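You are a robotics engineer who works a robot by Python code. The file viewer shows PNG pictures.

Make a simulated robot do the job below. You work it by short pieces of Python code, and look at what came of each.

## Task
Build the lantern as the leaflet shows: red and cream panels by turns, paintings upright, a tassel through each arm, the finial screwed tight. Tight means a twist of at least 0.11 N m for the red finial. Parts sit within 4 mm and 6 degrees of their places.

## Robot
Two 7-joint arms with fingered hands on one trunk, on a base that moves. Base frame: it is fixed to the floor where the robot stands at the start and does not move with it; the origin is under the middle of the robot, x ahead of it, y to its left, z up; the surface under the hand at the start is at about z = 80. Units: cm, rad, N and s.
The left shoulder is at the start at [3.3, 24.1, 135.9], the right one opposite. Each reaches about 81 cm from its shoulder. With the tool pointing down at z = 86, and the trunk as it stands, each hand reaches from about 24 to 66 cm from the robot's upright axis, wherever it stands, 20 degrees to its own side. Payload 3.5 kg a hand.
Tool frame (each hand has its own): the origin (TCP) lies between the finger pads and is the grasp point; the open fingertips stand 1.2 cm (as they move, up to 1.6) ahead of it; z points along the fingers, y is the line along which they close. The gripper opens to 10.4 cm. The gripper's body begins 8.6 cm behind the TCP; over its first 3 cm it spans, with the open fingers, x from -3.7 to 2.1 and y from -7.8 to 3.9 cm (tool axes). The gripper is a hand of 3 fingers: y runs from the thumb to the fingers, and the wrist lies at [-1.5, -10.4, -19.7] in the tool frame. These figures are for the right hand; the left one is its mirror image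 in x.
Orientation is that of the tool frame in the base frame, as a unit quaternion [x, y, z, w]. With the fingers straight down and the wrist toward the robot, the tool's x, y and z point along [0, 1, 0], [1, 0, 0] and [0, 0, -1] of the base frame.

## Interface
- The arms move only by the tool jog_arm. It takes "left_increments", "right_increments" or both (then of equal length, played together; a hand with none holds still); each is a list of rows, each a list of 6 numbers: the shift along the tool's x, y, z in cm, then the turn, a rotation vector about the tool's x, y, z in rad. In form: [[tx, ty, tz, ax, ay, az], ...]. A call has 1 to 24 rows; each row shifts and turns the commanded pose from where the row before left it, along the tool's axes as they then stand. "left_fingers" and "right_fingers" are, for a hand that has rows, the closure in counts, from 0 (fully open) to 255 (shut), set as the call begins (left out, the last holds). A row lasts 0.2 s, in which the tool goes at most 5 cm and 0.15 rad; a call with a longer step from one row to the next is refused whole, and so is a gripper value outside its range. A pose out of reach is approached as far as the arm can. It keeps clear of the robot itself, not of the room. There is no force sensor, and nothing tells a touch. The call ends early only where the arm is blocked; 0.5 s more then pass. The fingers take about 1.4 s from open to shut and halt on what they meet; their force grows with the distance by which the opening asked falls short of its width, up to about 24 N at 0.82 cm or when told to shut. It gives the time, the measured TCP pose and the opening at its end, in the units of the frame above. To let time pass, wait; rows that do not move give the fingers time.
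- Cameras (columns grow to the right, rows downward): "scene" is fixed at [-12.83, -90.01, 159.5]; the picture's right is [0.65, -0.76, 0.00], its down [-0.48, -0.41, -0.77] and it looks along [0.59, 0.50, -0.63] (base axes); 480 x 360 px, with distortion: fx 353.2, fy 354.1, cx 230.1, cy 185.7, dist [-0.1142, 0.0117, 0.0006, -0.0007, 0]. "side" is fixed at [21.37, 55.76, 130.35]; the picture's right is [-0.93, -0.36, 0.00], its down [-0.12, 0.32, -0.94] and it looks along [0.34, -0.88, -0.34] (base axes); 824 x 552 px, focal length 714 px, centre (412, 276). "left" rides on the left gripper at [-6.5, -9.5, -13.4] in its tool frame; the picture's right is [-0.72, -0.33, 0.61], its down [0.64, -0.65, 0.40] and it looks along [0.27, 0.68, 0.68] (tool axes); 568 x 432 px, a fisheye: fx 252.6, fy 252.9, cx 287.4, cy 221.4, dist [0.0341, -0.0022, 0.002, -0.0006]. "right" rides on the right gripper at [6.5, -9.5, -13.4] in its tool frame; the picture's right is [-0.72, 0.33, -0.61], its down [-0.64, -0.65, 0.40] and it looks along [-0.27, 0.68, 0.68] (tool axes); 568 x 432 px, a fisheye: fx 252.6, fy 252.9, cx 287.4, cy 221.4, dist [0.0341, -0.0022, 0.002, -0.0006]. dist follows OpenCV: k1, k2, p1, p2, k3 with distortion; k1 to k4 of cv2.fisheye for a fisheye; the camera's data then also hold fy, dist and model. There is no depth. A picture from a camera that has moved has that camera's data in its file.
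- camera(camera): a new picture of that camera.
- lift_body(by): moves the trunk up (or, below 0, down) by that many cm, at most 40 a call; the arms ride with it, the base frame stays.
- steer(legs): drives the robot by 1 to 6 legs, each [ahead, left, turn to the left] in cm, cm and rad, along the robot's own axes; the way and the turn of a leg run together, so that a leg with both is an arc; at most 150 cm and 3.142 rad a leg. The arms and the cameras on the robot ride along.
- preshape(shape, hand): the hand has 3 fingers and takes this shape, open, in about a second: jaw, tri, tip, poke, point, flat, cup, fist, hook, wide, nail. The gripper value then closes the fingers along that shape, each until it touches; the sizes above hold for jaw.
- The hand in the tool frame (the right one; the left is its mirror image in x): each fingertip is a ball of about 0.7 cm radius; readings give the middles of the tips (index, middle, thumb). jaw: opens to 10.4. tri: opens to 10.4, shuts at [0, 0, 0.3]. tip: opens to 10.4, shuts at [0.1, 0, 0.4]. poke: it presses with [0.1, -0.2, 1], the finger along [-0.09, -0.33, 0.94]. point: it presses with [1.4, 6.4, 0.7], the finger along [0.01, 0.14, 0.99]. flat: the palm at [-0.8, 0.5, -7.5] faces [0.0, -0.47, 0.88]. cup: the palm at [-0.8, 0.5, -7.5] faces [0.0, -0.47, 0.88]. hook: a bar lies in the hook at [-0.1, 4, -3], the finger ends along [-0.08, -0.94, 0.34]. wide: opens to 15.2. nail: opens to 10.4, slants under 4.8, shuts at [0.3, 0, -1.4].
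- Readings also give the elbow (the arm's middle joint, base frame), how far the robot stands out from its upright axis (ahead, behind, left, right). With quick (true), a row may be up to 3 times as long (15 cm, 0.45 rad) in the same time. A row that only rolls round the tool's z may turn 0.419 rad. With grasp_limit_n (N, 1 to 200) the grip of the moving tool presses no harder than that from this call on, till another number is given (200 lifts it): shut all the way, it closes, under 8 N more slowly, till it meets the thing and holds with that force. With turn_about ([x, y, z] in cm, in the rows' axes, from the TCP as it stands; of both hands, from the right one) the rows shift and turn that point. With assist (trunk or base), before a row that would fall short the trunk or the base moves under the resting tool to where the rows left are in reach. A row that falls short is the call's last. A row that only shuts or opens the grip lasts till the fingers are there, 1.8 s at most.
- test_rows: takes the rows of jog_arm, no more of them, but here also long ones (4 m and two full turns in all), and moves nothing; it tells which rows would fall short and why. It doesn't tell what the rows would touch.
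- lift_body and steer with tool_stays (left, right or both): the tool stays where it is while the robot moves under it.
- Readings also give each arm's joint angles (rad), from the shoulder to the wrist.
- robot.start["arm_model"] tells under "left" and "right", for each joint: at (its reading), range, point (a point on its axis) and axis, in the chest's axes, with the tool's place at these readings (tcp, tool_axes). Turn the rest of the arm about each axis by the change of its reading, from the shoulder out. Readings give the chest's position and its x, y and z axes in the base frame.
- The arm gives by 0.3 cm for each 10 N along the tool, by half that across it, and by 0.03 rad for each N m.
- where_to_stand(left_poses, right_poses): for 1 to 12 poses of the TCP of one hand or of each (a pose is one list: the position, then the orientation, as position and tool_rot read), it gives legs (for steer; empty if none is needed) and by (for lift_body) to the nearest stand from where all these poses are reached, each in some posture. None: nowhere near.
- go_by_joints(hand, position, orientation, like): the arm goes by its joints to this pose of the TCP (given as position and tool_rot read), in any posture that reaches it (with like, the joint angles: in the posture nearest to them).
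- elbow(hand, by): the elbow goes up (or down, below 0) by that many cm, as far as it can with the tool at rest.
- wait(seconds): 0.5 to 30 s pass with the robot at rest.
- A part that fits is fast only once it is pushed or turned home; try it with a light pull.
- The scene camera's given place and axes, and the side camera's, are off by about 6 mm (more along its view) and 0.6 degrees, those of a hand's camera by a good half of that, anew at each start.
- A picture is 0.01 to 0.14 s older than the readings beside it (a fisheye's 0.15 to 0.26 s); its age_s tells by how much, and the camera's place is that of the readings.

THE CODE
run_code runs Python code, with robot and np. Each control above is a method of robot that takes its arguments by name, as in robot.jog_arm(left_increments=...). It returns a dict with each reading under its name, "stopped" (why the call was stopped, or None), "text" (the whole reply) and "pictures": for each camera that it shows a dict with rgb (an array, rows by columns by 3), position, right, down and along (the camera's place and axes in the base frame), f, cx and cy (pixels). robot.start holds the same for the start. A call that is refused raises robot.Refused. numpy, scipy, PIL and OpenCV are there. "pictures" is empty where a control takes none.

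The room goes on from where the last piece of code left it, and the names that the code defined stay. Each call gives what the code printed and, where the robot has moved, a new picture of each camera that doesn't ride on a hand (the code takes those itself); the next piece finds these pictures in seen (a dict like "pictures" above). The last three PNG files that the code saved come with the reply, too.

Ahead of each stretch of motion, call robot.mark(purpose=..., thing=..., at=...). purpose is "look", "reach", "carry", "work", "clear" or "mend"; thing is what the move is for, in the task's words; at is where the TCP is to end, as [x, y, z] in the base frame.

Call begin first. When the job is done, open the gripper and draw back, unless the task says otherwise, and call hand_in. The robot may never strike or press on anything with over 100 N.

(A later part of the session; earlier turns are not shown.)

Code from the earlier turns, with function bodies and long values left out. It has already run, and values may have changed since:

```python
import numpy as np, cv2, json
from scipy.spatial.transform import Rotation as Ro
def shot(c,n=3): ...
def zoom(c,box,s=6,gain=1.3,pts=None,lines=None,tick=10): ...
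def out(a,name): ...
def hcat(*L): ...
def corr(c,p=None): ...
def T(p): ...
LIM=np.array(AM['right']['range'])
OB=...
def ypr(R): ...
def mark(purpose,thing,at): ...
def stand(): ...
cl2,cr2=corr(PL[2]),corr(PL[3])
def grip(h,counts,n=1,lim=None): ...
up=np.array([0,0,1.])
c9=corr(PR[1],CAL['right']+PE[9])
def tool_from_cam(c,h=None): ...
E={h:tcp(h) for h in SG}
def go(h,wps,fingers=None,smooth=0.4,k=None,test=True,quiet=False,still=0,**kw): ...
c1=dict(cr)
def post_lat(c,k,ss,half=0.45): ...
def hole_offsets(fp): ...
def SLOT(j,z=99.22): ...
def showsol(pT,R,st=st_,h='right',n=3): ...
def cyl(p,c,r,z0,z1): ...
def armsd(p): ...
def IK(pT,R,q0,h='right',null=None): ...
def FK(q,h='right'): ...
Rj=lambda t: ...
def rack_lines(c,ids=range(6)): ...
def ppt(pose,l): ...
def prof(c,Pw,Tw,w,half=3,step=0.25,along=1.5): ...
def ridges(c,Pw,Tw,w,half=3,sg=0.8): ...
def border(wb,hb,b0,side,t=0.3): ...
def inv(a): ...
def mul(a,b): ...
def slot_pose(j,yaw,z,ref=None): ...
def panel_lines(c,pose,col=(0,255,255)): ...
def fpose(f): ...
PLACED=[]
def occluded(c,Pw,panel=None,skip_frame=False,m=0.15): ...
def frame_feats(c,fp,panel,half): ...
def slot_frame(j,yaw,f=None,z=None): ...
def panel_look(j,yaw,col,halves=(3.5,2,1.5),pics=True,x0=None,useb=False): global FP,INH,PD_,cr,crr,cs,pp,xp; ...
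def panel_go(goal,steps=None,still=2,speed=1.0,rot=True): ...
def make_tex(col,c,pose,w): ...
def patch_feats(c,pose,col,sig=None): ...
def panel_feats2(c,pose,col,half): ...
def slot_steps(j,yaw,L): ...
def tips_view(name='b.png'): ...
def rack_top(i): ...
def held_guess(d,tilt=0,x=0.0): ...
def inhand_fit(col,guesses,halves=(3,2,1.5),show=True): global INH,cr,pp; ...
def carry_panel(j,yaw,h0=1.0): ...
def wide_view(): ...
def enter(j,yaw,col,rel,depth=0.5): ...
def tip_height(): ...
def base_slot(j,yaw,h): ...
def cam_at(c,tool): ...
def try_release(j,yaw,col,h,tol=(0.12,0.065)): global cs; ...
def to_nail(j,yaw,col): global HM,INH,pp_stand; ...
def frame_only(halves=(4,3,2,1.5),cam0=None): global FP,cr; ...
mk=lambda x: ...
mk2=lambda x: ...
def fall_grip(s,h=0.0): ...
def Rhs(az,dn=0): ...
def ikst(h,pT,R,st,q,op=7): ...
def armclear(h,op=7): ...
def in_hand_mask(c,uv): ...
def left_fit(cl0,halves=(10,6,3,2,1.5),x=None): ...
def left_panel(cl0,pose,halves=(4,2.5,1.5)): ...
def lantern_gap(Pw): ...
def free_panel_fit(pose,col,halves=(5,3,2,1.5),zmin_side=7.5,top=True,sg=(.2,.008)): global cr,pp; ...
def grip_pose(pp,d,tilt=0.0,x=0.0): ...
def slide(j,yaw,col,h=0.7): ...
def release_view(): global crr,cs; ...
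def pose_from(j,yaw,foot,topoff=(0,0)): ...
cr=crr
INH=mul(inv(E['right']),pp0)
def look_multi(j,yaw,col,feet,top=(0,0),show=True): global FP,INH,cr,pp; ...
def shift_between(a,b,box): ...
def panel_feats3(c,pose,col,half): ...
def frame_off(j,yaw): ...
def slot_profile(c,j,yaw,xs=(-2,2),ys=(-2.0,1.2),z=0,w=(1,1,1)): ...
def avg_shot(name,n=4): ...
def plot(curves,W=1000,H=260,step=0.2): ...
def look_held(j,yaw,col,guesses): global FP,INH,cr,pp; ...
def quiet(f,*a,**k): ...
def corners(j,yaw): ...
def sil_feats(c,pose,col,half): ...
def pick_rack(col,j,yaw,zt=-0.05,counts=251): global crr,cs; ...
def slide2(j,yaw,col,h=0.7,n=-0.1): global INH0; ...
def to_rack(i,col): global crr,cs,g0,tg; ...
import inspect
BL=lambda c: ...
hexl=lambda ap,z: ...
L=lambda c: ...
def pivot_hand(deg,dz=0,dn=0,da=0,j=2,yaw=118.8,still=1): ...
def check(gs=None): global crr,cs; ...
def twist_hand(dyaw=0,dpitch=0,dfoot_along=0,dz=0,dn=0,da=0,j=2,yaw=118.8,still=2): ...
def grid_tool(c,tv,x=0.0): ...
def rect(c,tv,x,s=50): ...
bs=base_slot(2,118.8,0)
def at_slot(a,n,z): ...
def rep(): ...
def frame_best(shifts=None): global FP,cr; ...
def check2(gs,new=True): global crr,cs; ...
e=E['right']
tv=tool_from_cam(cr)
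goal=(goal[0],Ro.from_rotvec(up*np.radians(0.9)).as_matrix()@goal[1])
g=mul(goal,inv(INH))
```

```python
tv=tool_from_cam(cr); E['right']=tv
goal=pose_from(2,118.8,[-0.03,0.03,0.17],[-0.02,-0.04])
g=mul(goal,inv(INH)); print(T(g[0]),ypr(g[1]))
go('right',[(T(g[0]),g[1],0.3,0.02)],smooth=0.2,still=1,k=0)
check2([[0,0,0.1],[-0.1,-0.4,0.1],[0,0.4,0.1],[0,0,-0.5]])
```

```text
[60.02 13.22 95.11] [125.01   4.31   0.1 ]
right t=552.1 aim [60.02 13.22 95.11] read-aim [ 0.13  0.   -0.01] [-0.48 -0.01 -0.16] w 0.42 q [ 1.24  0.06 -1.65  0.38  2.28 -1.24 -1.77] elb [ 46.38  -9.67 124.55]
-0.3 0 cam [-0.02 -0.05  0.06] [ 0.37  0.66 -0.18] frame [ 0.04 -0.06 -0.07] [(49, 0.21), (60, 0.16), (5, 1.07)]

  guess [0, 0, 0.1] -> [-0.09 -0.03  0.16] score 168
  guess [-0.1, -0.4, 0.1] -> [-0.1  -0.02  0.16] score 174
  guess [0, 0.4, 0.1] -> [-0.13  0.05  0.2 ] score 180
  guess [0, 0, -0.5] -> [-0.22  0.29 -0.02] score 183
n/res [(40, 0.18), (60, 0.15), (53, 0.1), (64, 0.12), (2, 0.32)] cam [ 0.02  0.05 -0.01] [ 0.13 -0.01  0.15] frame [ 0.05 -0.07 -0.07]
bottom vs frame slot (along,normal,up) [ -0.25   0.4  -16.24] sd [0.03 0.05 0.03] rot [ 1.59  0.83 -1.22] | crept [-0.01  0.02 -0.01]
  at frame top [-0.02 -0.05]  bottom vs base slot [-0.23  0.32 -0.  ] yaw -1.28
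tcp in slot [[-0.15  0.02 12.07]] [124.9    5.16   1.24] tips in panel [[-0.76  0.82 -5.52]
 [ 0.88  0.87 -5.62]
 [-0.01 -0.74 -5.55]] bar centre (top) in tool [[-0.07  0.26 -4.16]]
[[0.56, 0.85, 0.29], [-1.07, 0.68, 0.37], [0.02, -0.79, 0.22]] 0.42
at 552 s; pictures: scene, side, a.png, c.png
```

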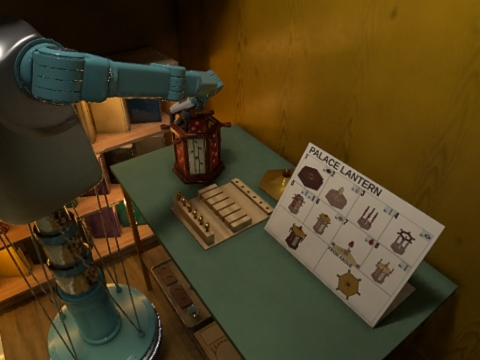

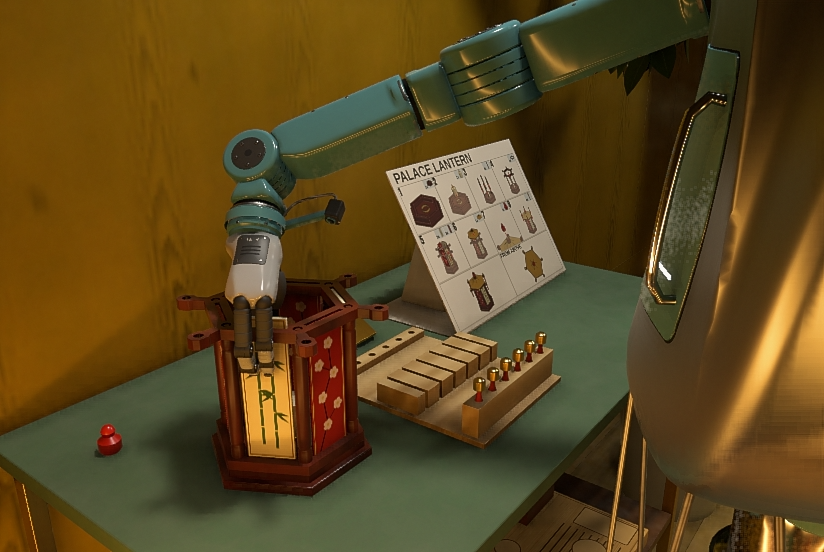

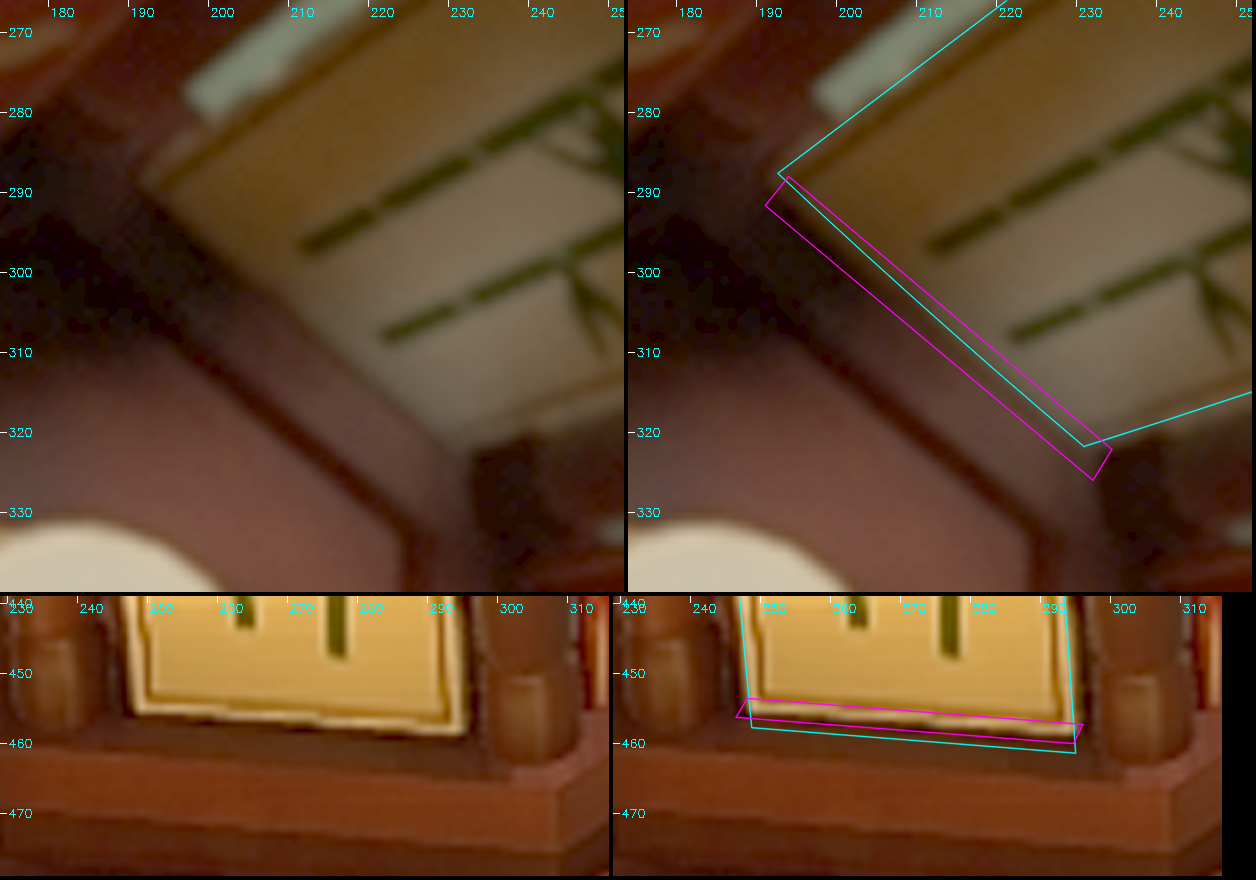

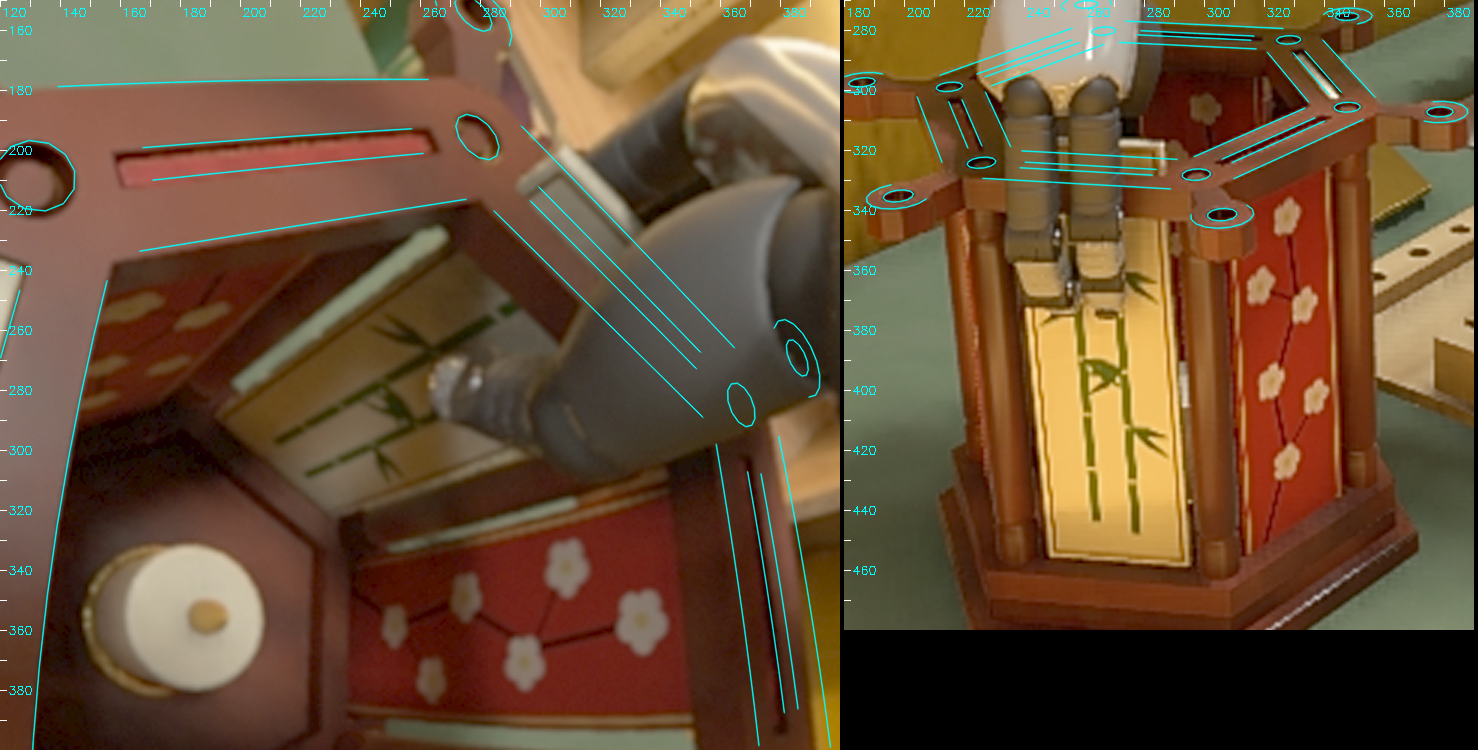

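```python
check2([[-0.1,-0.03,0.16]],new=False)
```

```text
0 -0.3 cam [-0.06  0.15 -0.01] [-0.55  0.45 -0.84] frame [ 0.04 -0.06 -0.08] [(52, 0.25), (60, 0.17), (4, 0.74)]

  guess [-0.1, -0.03, 0.16] -> [-0.09 -0.04  0.15] score 171
n/res [(50, 0.34), (60, 0.15), (46, 0.08), (64, 0.1), (0, 0)] cam [0.02 0.01 0.01] [-0.   -0.08 -0.  ] frame [ 0.03 -0.07 -0.06]
bottom vs frame slot (along,normal,up) [ -0.09   0.03 -16.09] sd [0.03 0.04 0.03] rot [-0.02  0.22 -0.28] | crept [-0.01  0.01 -0.  ]
  at frame top [-0.03  0.03]  bottom vs base slot [-0.09 -0.05  0.15] yaw -0.34
tcp in slot [[-0.13 -0.02 12.13]] [125.21   4.27   0.42] tips in panel [[-0.75  0.82 -5.6 ]
 [ 0.89  0.85 -5.7 ]
 [-0.02 -0.75 -5.65]] bar centre (top) in tool [[-0.1   0.24 -4.1 ]]
[[0.56, 0.85, 0.29], [-1.07, 0.68, 0.37], [0.02, -0.79, 0.22]] 0.42
at 552 s; pictures: a.png, c.png
```

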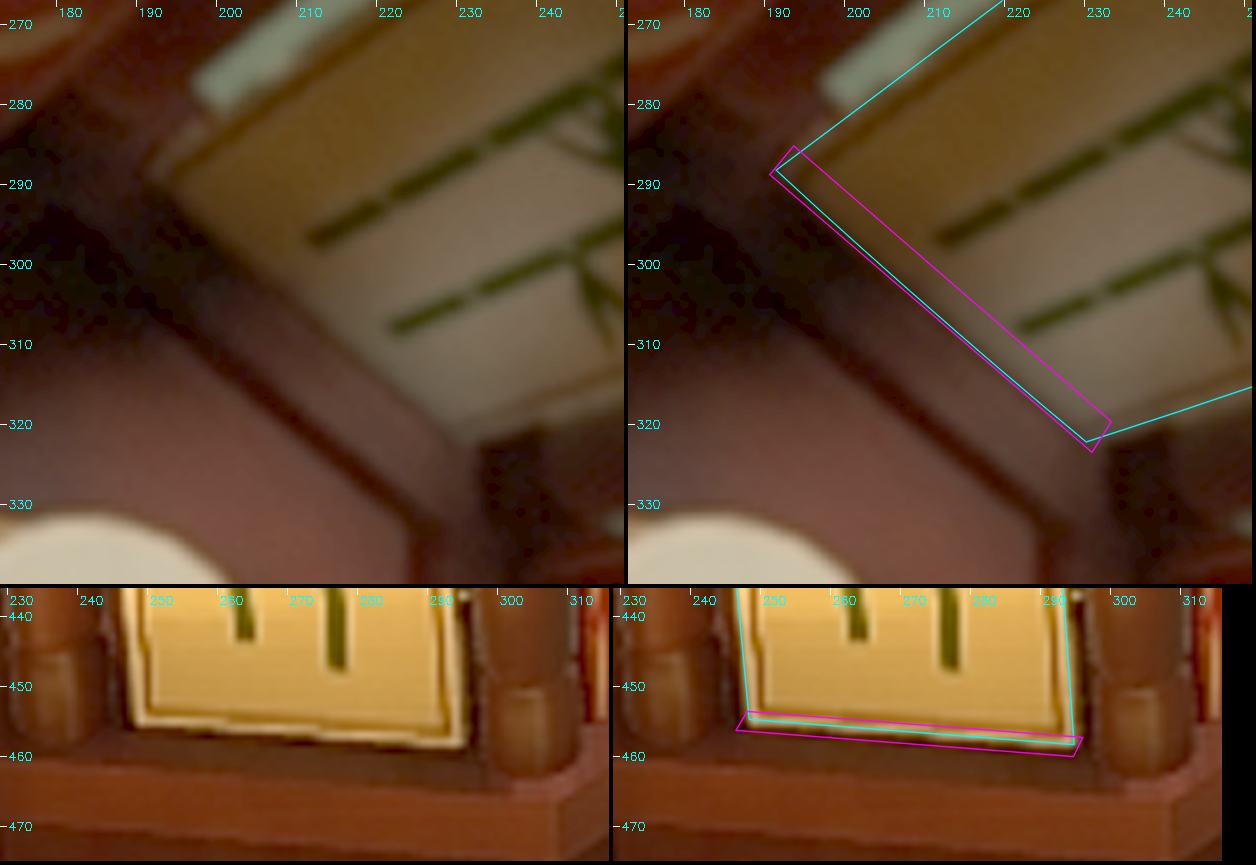

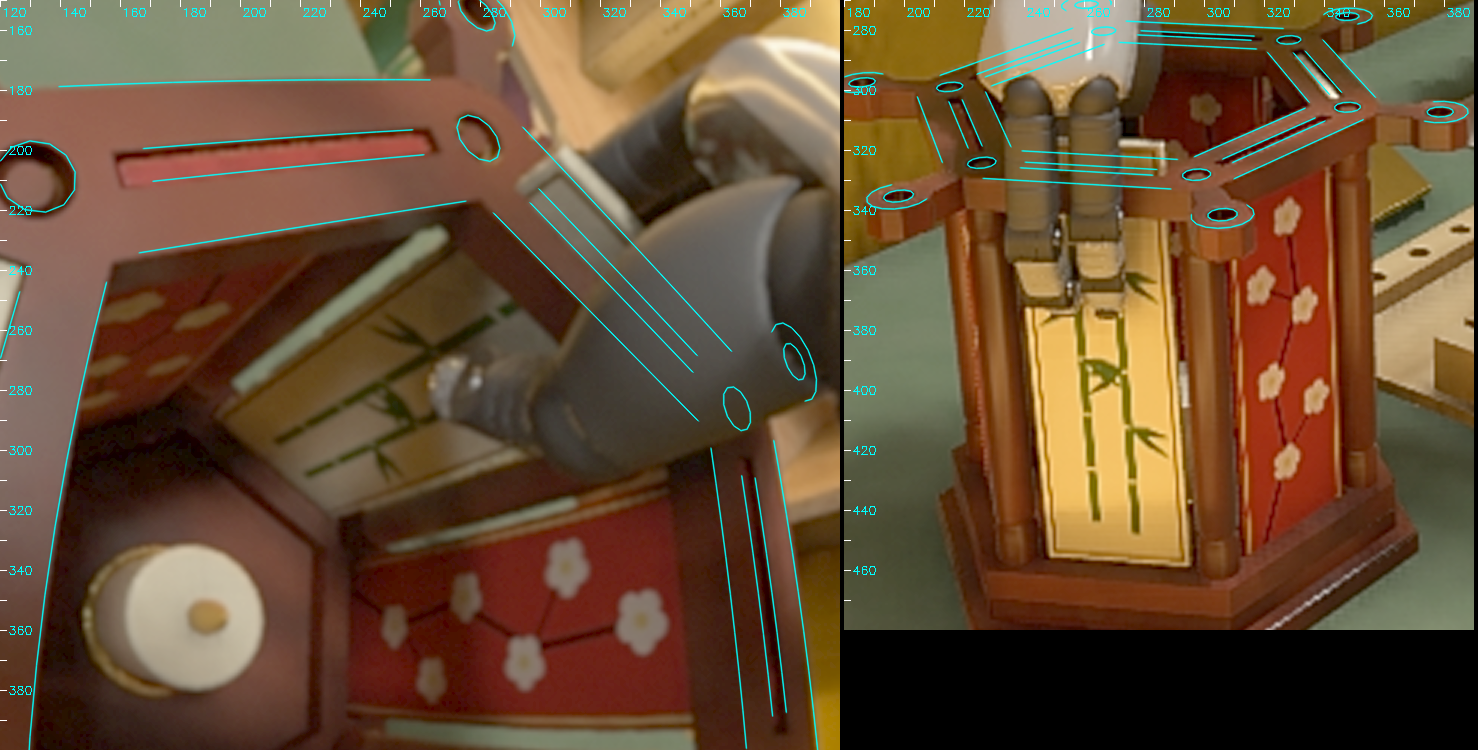

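```python
tv=tool_from_cam(cr); E['right']=tv
d=bs[1][:,0]*0.05+bs[1][:,1]*0.02
go('right',[(T(tv[0]+d-up*0.1),tv[1],0.2),(T(tv[0]+d-up*0.6),tv[1],0.2)],smooth=0.2,still=1,k=0)
check2([[0,0,-0.45],[0,-0.2,0.0],[0,0.2,0.0]])
```

```text
right t=553.4 aim [60.06 13.18 94.52] read-aim [0.09 0.07 0.07] [-0.26 -0.26 -0.38] w 0.42 q [ 1.24 -0.   -1.76  0.26  2.4  -1.27 -1.83] elb [ 45.82  -8.4  124.46]
0 0 cam [-0.11 -0.07  0.03] [-0.28  0.32  0.05] frame [ 0.04 -0.06 -0.04] [(43, 0.2), (62, 0.15), (0, 0)]

  guess [0, 0, -0.45] -> [ 0.03 -0.01 -0.41] score 175
  guess [0, -0.2, 0.0] -> [ 0.05 -0.07 -0.39] score 151
  guess [0, 0.2, 0.0] -> [ 0.04 -0.04 -0.42] score 174
n/res [(38, 0.2), (62, 0.15), (45, 0.09), (65, 0.07), (0, 0)] cam [ 0.01  0.01 -0.01] [ 0.03 -0.01  0.03] frame [ 0.03 -0.06 -0.06]
bottom vs frame slot (along,normal,up) [  0.01   0.06 -16.64] sd [0.03 0.04 0.03] rot [ 0.3   0.17 -0.58] | crept [-0.  0.  0.]
  at frame top [ 0.06 -0.03]  bottom vs base slot [ 0.02 -0.01 -0.41] yaw -0.64
tcp in slot [[ 0.01  0.05 11.5 ]] [124.55   4.15   0.49] tips in panel [[-0.71  0.92 -5.68]
 [ 0.93  0.94 -5.78]
 [ 0.01 -0.65 -5.72]] bar centre (top) in tool [[ 0.05  0.23 -4.73]]
[[0.56, 0.85, 0.29], [-1.07, 0.68, 0.37], [0.02, -0.79, 0.22]] 0.42
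at 553 s; pictures: scene, side, a.png, c.png
```

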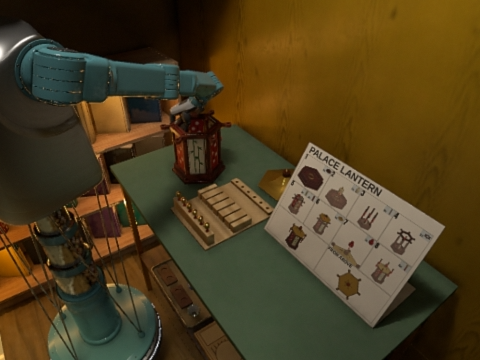

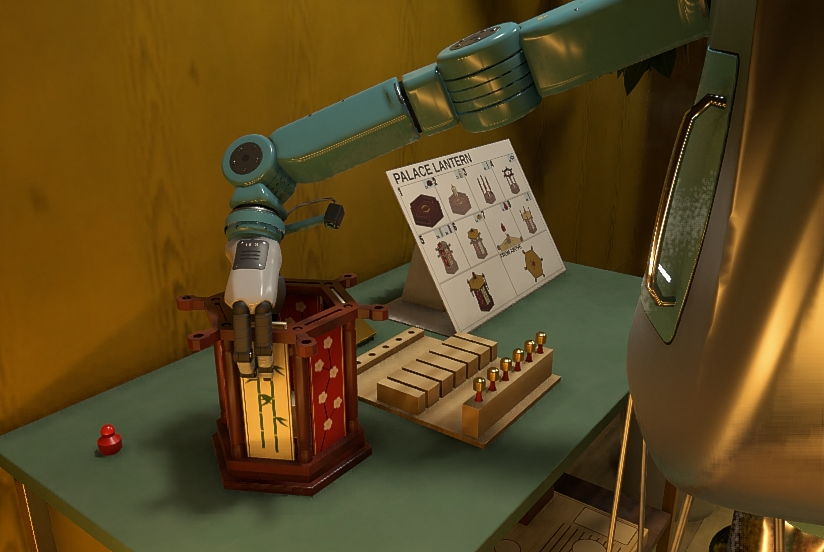

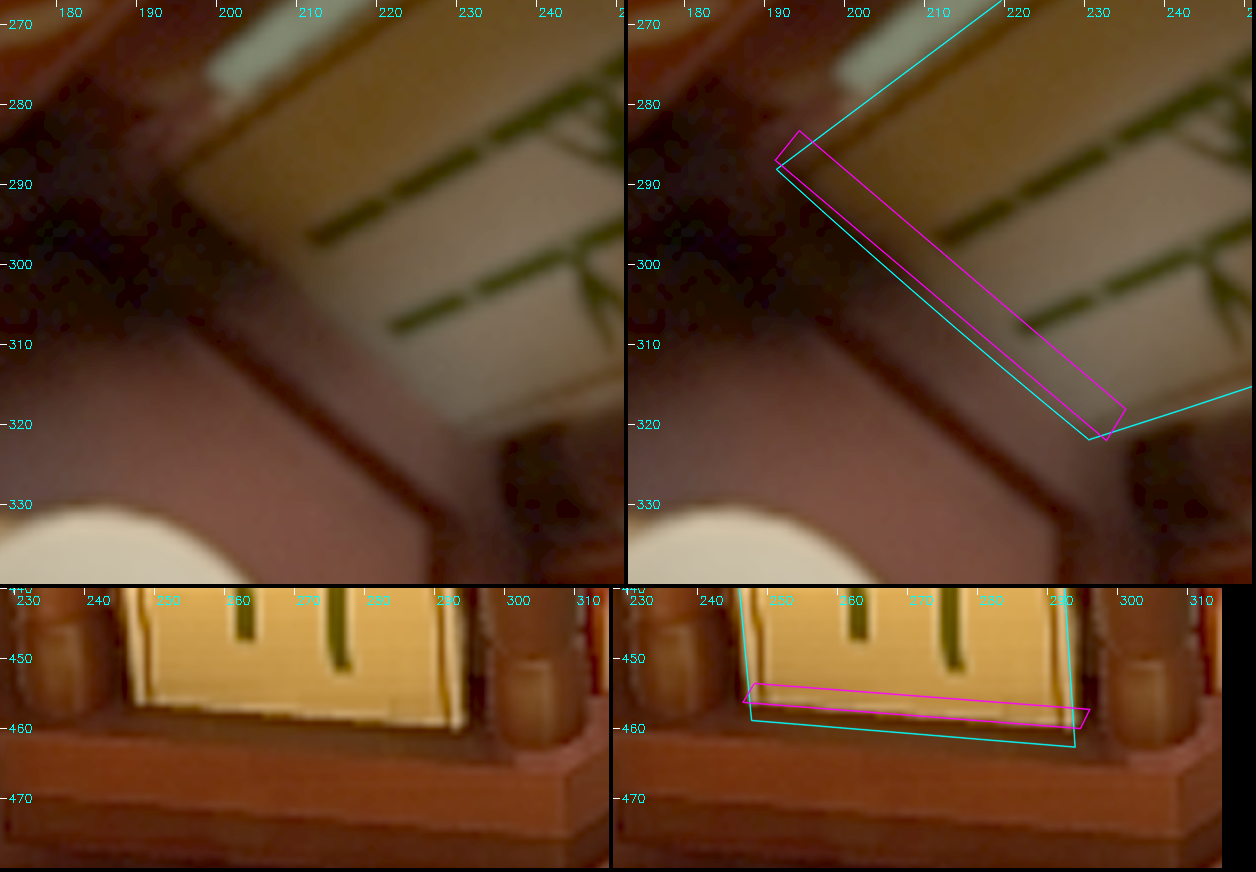

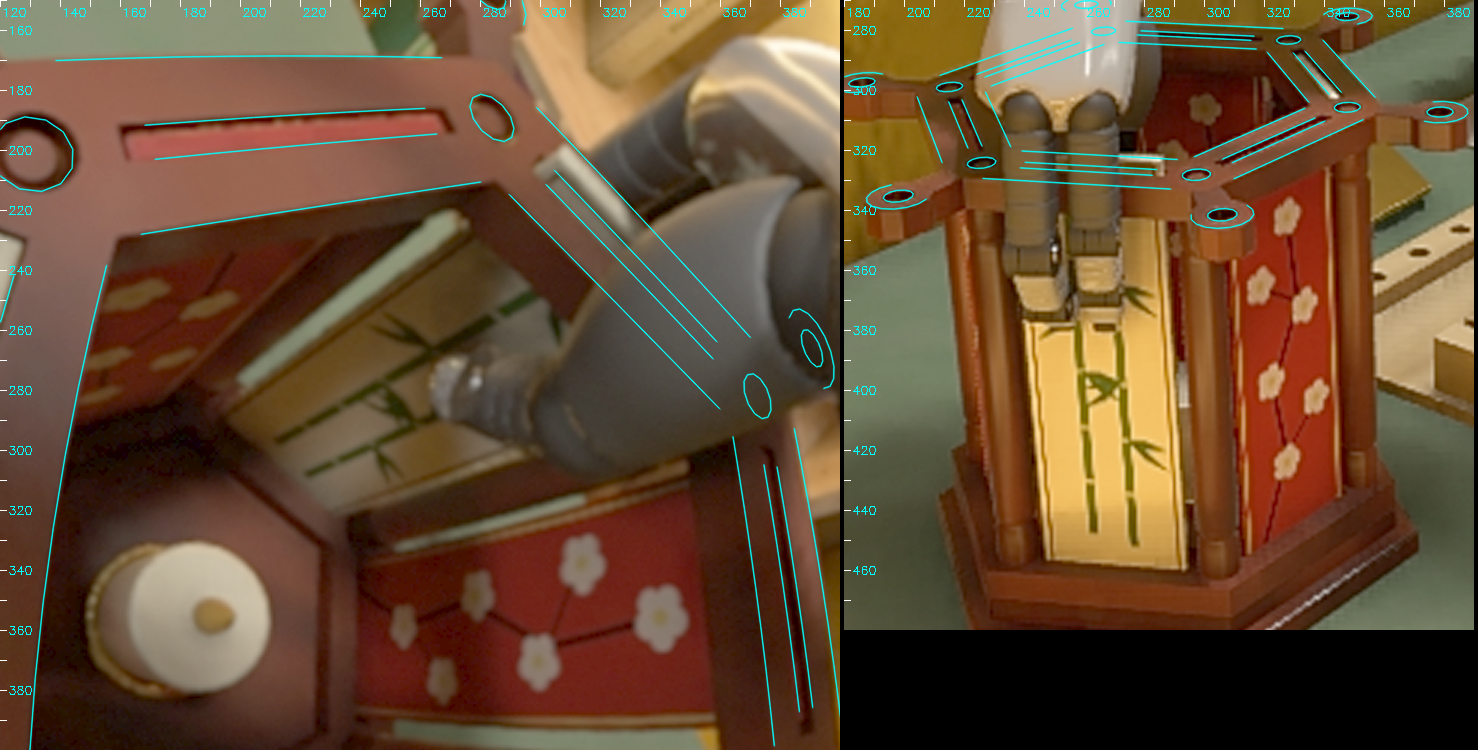

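```python
mark('clear','cream panel',at_slot(0,-0.05,103))
grip('right',155,n=1)
check2([[0,0,-1.2],[0,0,-0.4]])
```

```text
right t=555.0 width 4.06 [[0.57, 2.67, 0.37], [-1.17, 2.63, 0.39], [-0.03, -2.84, 0.27]]
0 0 cam [-0.14  0.03 -0.04] [0.19 0.46 0.04] frame [ 0.04 -0.05 -0.06] [(42, 0.16), (65, 0.14), (4, 0.18)]

  guess [0, 0, -1.2] -> [ 0.2  -0.13 -1.08] score 155
  guess [0, 0, -0.4] -> [ 0.24 -0.29 -0.61] score 136
n/res [(37, 0.15), (65, 0.14), (41, 0.32), (53, 0.07), (1, 0.03)] cam [ 0.01  0.   -0.01] [-0.   -0.04 -0.  ] frame [ 0.04 -0.06 -0.07]
bottom vs frame slot (along,normal,up) [  0.19  -0.07 -17.31] sd [0.03 0.06 0.03] rot [-1.73 -0.73 -1.6 ] | crept [-0.01  0.    0.01]
  at frame top [-0.02  0.45]  bottom vs base slot [ 0.2  -0.14 -1.08] yaw -1.67
tcp in slot [[ 0.01  0.03 11.58]] [124.86   4.34   0.21] tips in panel [[-0.96  2.38 -4.78]
 [ 0.77  2.57 -4.83]
 [ 0.37 -2.98 -5.28]] bar centre (top) in tool [[ 0.02  0.26 -4.65]]
[[0.57, 2.67, 0.37], [-1.17, 2.63, 0.39], [-0.03, -2.84, 0.27]] 4.06
at 555 s; pictures: scene, side, a.png, c.png
```

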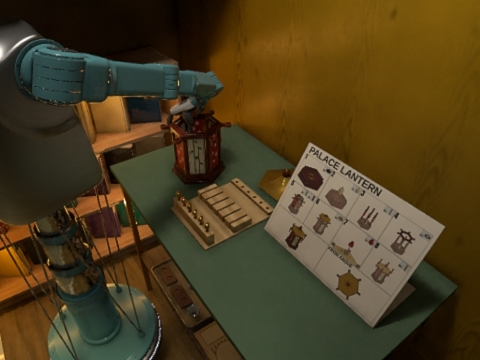

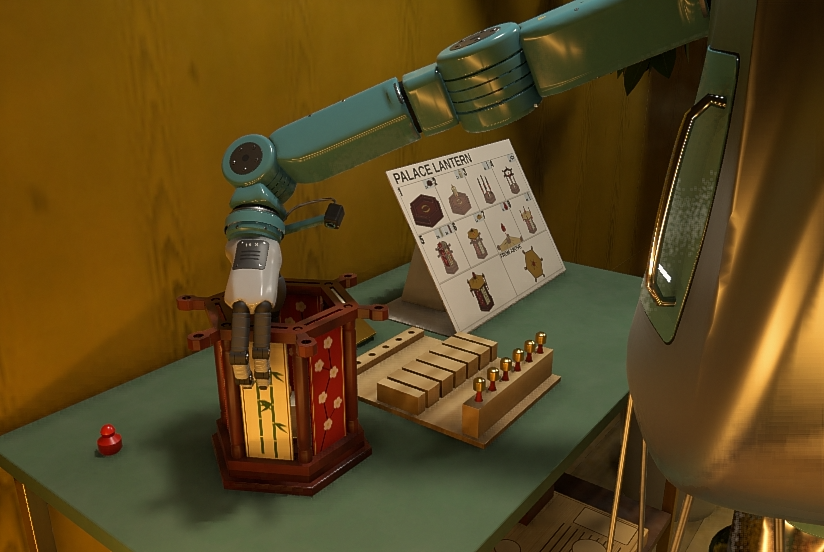

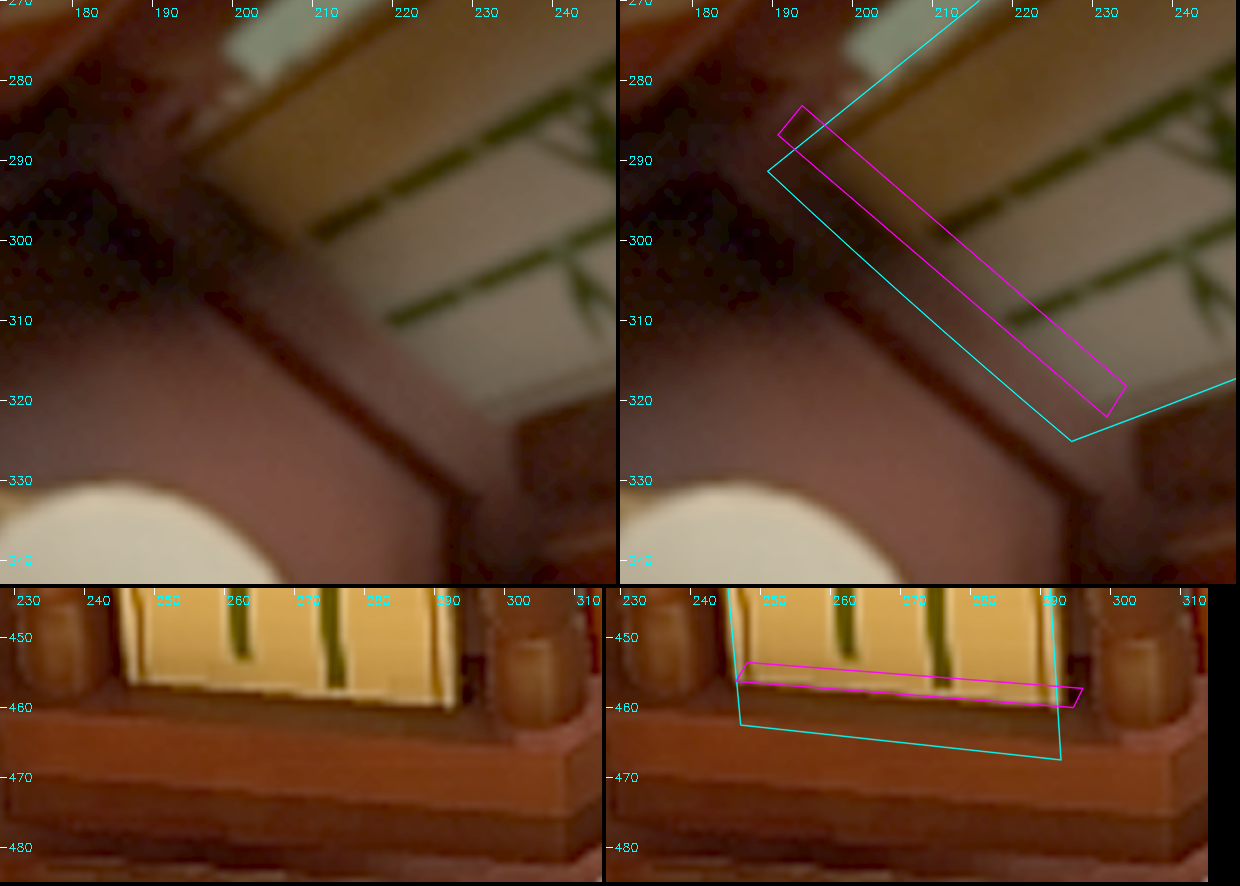

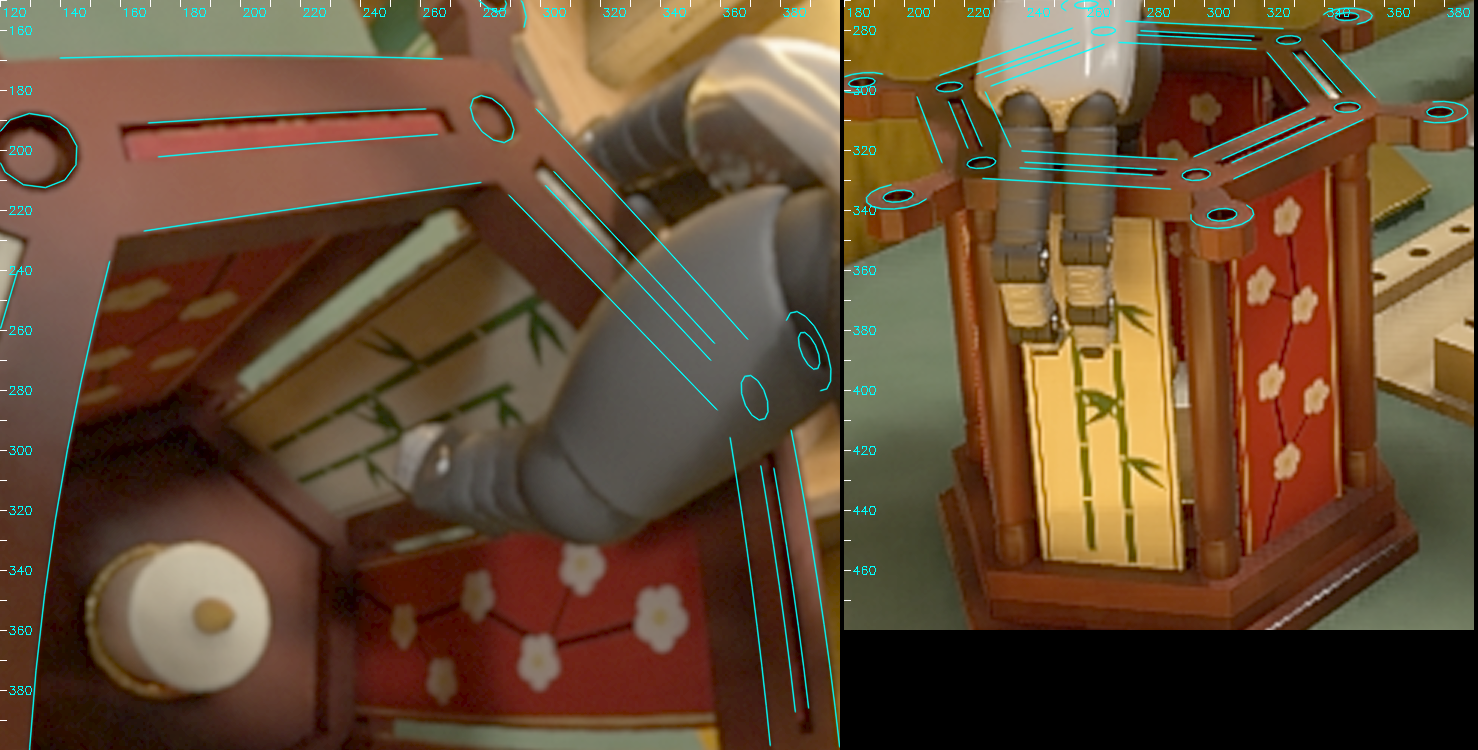

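```python
PLACED.append(2)
csc=corr(shot('scene',8)); cs=corr(shot('side',8))
out(hcat(zoom(cs,(380,130,575,340),5,1.3),zoom(csc,(255,135,450,335),4,1.3)),'c.png')
import glob,os
print(sorted(glob.glob('*.png')))
for n in ['cl2','cr2','c2','ca','s1','s3','c8','c9','c1','cr0','c0','cl0','cg','sc']:
    c=globals()[n]; print(n,c.get('name'),T(c['position']),T(c['position']+c['along'])-T(c['position']))
```

```text
['a.png', 'b.png', 'c.png', 'd.png']
cl2 left [ 74.55 -10.69 140.07] [ 0.47 -0.75 -0.47]
cr2 right [-10.09 -56.03 116.71] [-0.03 -0.73 -0.68]
c2 side [  6.27  59.86 130.15] [ 0.55 -0.76 -0.34]
ca right [ 56.02   8.38 113.66] [ 0.63  0.43 -0.64]
s1 side [  6.27  59.86 130.15] [ 0.55 -0.76 -0.34]
s3 side [  6.27  59.86 130.15] [ 0.55 -0.76 -0.34]
c8 left [ 50.48  11.64 100.84] [ 0.75 -0.37 -0.54]
c9 right [ 59.94  -2.7  113.93] [ 0.68 -0.26 -0.68]
c1 right [ 57.85  -4.79 113.91] [ 0.71  0.17 -0.68]
cr0 right [ 58.41  10.79 112.41] [ 0.71  0.19 -0.68]
c0 right [ 51.81 -23.32 110.11] [ 0.27  0.7  -0.67]
cl0 left [ 38.3   28.54 111.51] [ 0.9  -0.41 -0.18]
cg scene [ 10.75 -90.28 159.5 ] [ 0.44  0.64 -0.63]
sc scene [ 10.85 -89.85 159.35] [ 0.44  0.64 -0.63]
at 555 s; pictures: c.png
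```

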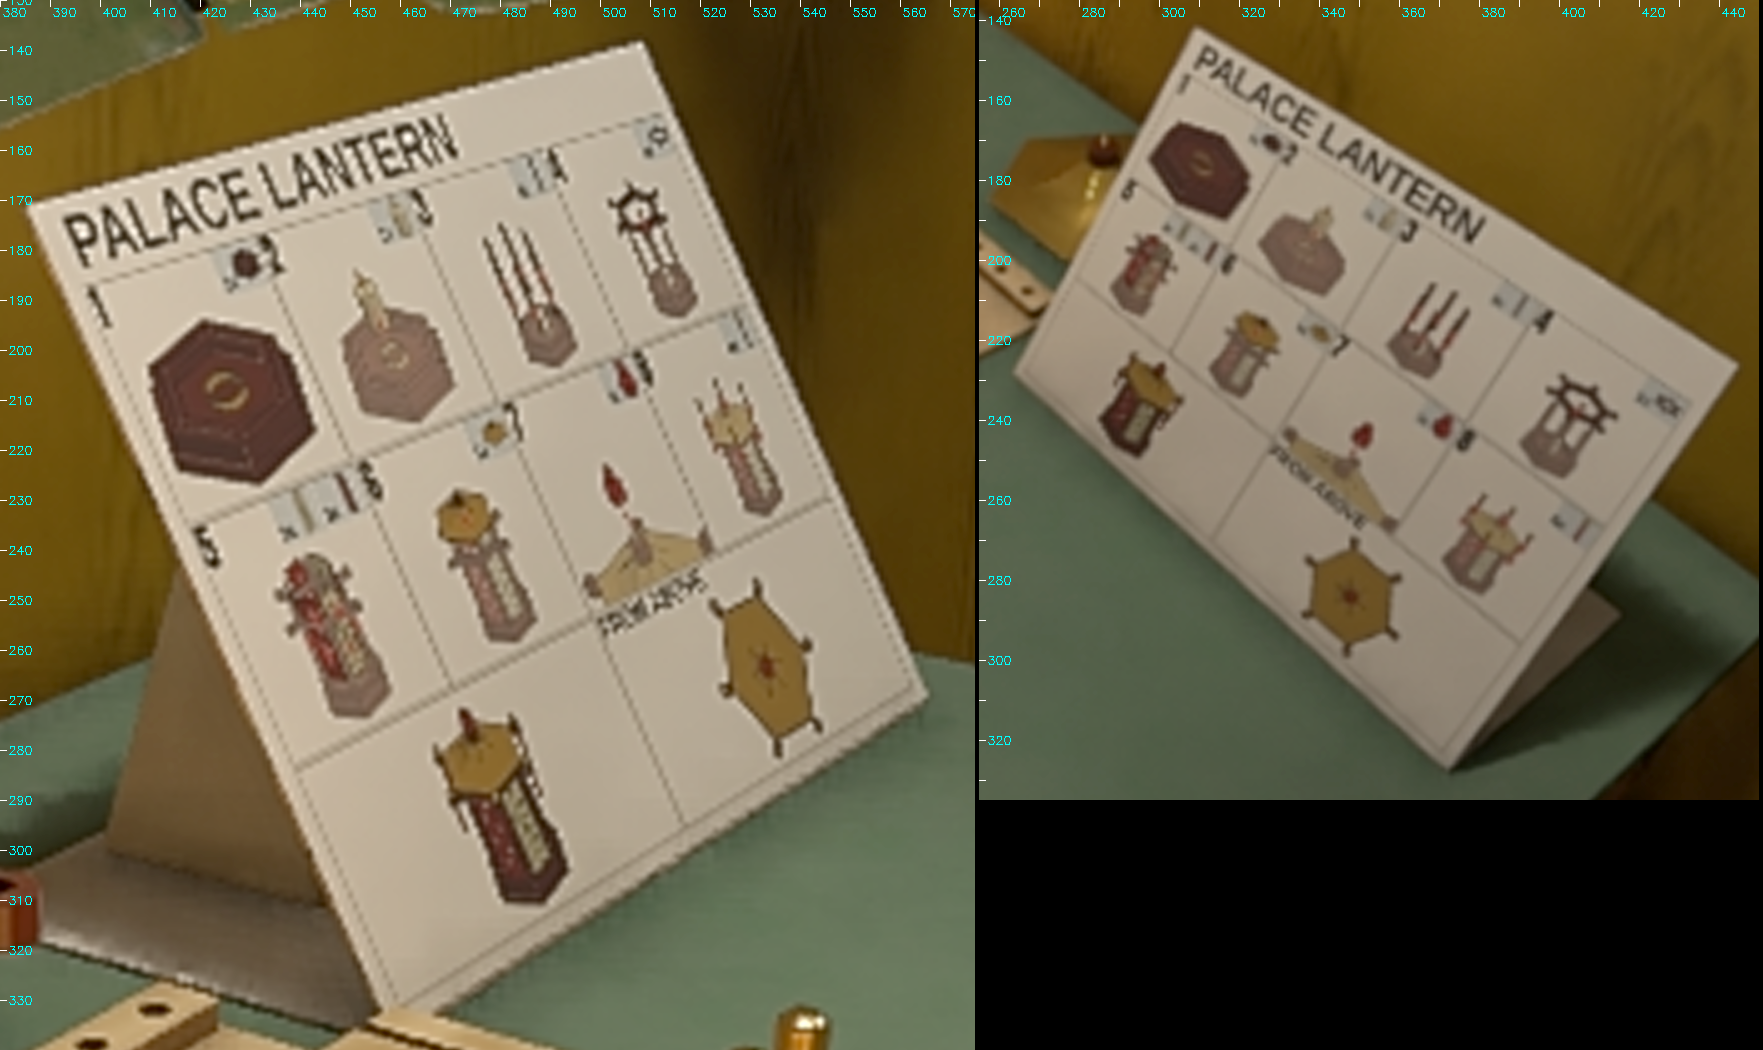

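```python
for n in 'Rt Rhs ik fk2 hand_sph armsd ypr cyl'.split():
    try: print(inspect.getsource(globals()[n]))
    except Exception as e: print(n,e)
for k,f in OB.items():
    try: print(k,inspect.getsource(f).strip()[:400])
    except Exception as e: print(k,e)
print(LIM); print(stand())
out(hcat(zoom(csc,(250,155,305,210),14,1.5),zoom(cs,(345,305,400,360),14,1.5)),'c.png')
out(hcat(zoom(c9,(0,0,568,432),1,1.5),zoom(c1,(0,0,568,432),1,1.5),zoom(cl2,(0,0,568,432),1,1.5)),'d.png')
```

```text
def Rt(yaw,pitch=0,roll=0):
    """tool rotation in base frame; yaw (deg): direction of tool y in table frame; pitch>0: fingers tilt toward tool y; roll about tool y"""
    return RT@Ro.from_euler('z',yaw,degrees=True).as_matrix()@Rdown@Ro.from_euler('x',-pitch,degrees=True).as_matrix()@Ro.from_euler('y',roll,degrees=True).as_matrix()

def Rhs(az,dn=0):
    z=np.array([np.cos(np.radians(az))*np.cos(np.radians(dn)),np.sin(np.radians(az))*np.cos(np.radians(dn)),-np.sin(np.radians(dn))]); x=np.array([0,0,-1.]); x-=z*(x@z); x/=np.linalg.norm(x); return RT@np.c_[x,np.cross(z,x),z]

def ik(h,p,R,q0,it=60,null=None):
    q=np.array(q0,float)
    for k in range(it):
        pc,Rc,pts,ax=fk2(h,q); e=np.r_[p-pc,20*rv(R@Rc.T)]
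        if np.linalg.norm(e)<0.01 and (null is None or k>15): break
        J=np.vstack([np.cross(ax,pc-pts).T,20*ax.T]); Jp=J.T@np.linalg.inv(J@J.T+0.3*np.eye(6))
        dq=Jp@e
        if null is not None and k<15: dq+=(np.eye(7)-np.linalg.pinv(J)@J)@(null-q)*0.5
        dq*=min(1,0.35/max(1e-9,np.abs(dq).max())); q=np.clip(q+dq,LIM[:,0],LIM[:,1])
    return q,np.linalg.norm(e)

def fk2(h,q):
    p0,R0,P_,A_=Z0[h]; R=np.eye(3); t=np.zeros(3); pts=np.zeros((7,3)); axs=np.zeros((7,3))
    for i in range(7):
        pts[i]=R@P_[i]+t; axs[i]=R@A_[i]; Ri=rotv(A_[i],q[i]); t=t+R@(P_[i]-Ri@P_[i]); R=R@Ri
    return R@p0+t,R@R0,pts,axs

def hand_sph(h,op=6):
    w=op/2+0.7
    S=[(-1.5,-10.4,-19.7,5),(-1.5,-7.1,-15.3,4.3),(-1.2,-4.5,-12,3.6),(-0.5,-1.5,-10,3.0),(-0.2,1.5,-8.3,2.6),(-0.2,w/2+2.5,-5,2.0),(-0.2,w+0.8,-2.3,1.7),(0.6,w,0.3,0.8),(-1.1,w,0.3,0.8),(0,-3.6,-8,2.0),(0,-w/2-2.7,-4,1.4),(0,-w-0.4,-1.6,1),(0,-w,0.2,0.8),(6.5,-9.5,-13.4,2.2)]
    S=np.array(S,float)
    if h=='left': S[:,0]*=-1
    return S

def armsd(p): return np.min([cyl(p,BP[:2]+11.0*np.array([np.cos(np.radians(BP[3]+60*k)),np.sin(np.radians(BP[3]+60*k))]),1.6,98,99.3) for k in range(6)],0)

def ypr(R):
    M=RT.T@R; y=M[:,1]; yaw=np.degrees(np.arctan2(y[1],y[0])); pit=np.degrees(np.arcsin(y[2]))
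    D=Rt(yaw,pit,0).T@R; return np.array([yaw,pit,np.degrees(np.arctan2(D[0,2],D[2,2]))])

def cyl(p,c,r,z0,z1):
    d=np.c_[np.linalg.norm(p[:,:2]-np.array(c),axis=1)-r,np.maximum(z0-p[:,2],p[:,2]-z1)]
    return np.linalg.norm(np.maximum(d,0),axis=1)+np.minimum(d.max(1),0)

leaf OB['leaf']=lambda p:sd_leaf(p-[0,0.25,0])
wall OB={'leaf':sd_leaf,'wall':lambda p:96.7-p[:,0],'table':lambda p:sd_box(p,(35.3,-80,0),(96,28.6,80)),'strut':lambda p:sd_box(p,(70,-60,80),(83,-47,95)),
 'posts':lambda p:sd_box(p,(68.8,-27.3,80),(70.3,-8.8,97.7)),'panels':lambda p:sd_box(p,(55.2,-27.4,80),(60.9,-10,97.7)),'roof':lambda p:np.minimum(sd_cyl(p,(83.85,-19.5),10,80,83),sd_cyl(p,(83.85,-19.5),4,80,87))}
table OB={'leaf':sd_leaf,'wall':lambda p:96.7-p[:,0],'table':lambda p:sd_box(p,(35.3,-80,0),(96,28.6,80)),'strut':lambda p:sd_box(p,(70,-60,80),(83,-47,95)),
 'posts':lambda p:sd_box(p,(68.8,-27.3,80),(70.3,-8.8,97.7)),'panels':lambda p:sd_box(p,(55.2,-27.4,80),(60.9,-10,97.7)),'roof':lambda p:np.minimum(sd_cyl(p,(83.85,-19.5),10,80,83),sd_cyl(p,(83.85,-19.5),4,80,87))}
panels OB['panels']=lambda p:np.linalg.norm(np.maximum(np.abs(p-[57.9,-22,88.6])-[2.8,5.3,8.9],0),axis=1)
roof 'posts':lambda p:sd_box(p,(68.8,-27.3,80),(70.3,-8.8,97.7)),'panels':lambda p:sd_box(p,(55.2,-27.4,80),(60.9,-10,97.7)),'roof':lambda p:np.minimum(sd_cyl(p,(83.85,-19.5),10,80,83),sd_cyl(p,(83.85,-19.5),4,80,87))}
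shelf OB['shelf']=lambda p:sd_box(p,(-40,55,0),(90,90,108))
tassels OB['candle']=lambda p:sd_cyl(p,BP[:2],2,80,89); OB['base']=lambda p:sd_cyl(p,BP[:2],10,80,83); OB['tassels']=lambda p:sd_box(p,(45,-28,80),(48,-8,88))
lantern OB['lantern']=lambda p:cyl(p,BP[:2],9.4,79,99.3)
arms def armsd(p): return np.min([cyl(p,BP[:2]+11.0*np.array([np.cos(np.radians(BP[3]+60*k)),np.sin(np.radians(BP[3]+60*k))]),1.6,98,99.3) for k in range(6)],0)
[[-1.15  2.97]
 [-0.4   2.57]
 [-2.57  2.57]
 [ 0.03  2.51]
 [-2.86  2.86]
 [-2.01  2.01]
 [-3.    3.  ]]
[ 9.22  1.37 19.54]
at 555 s; pictures: c.png, d.png
```

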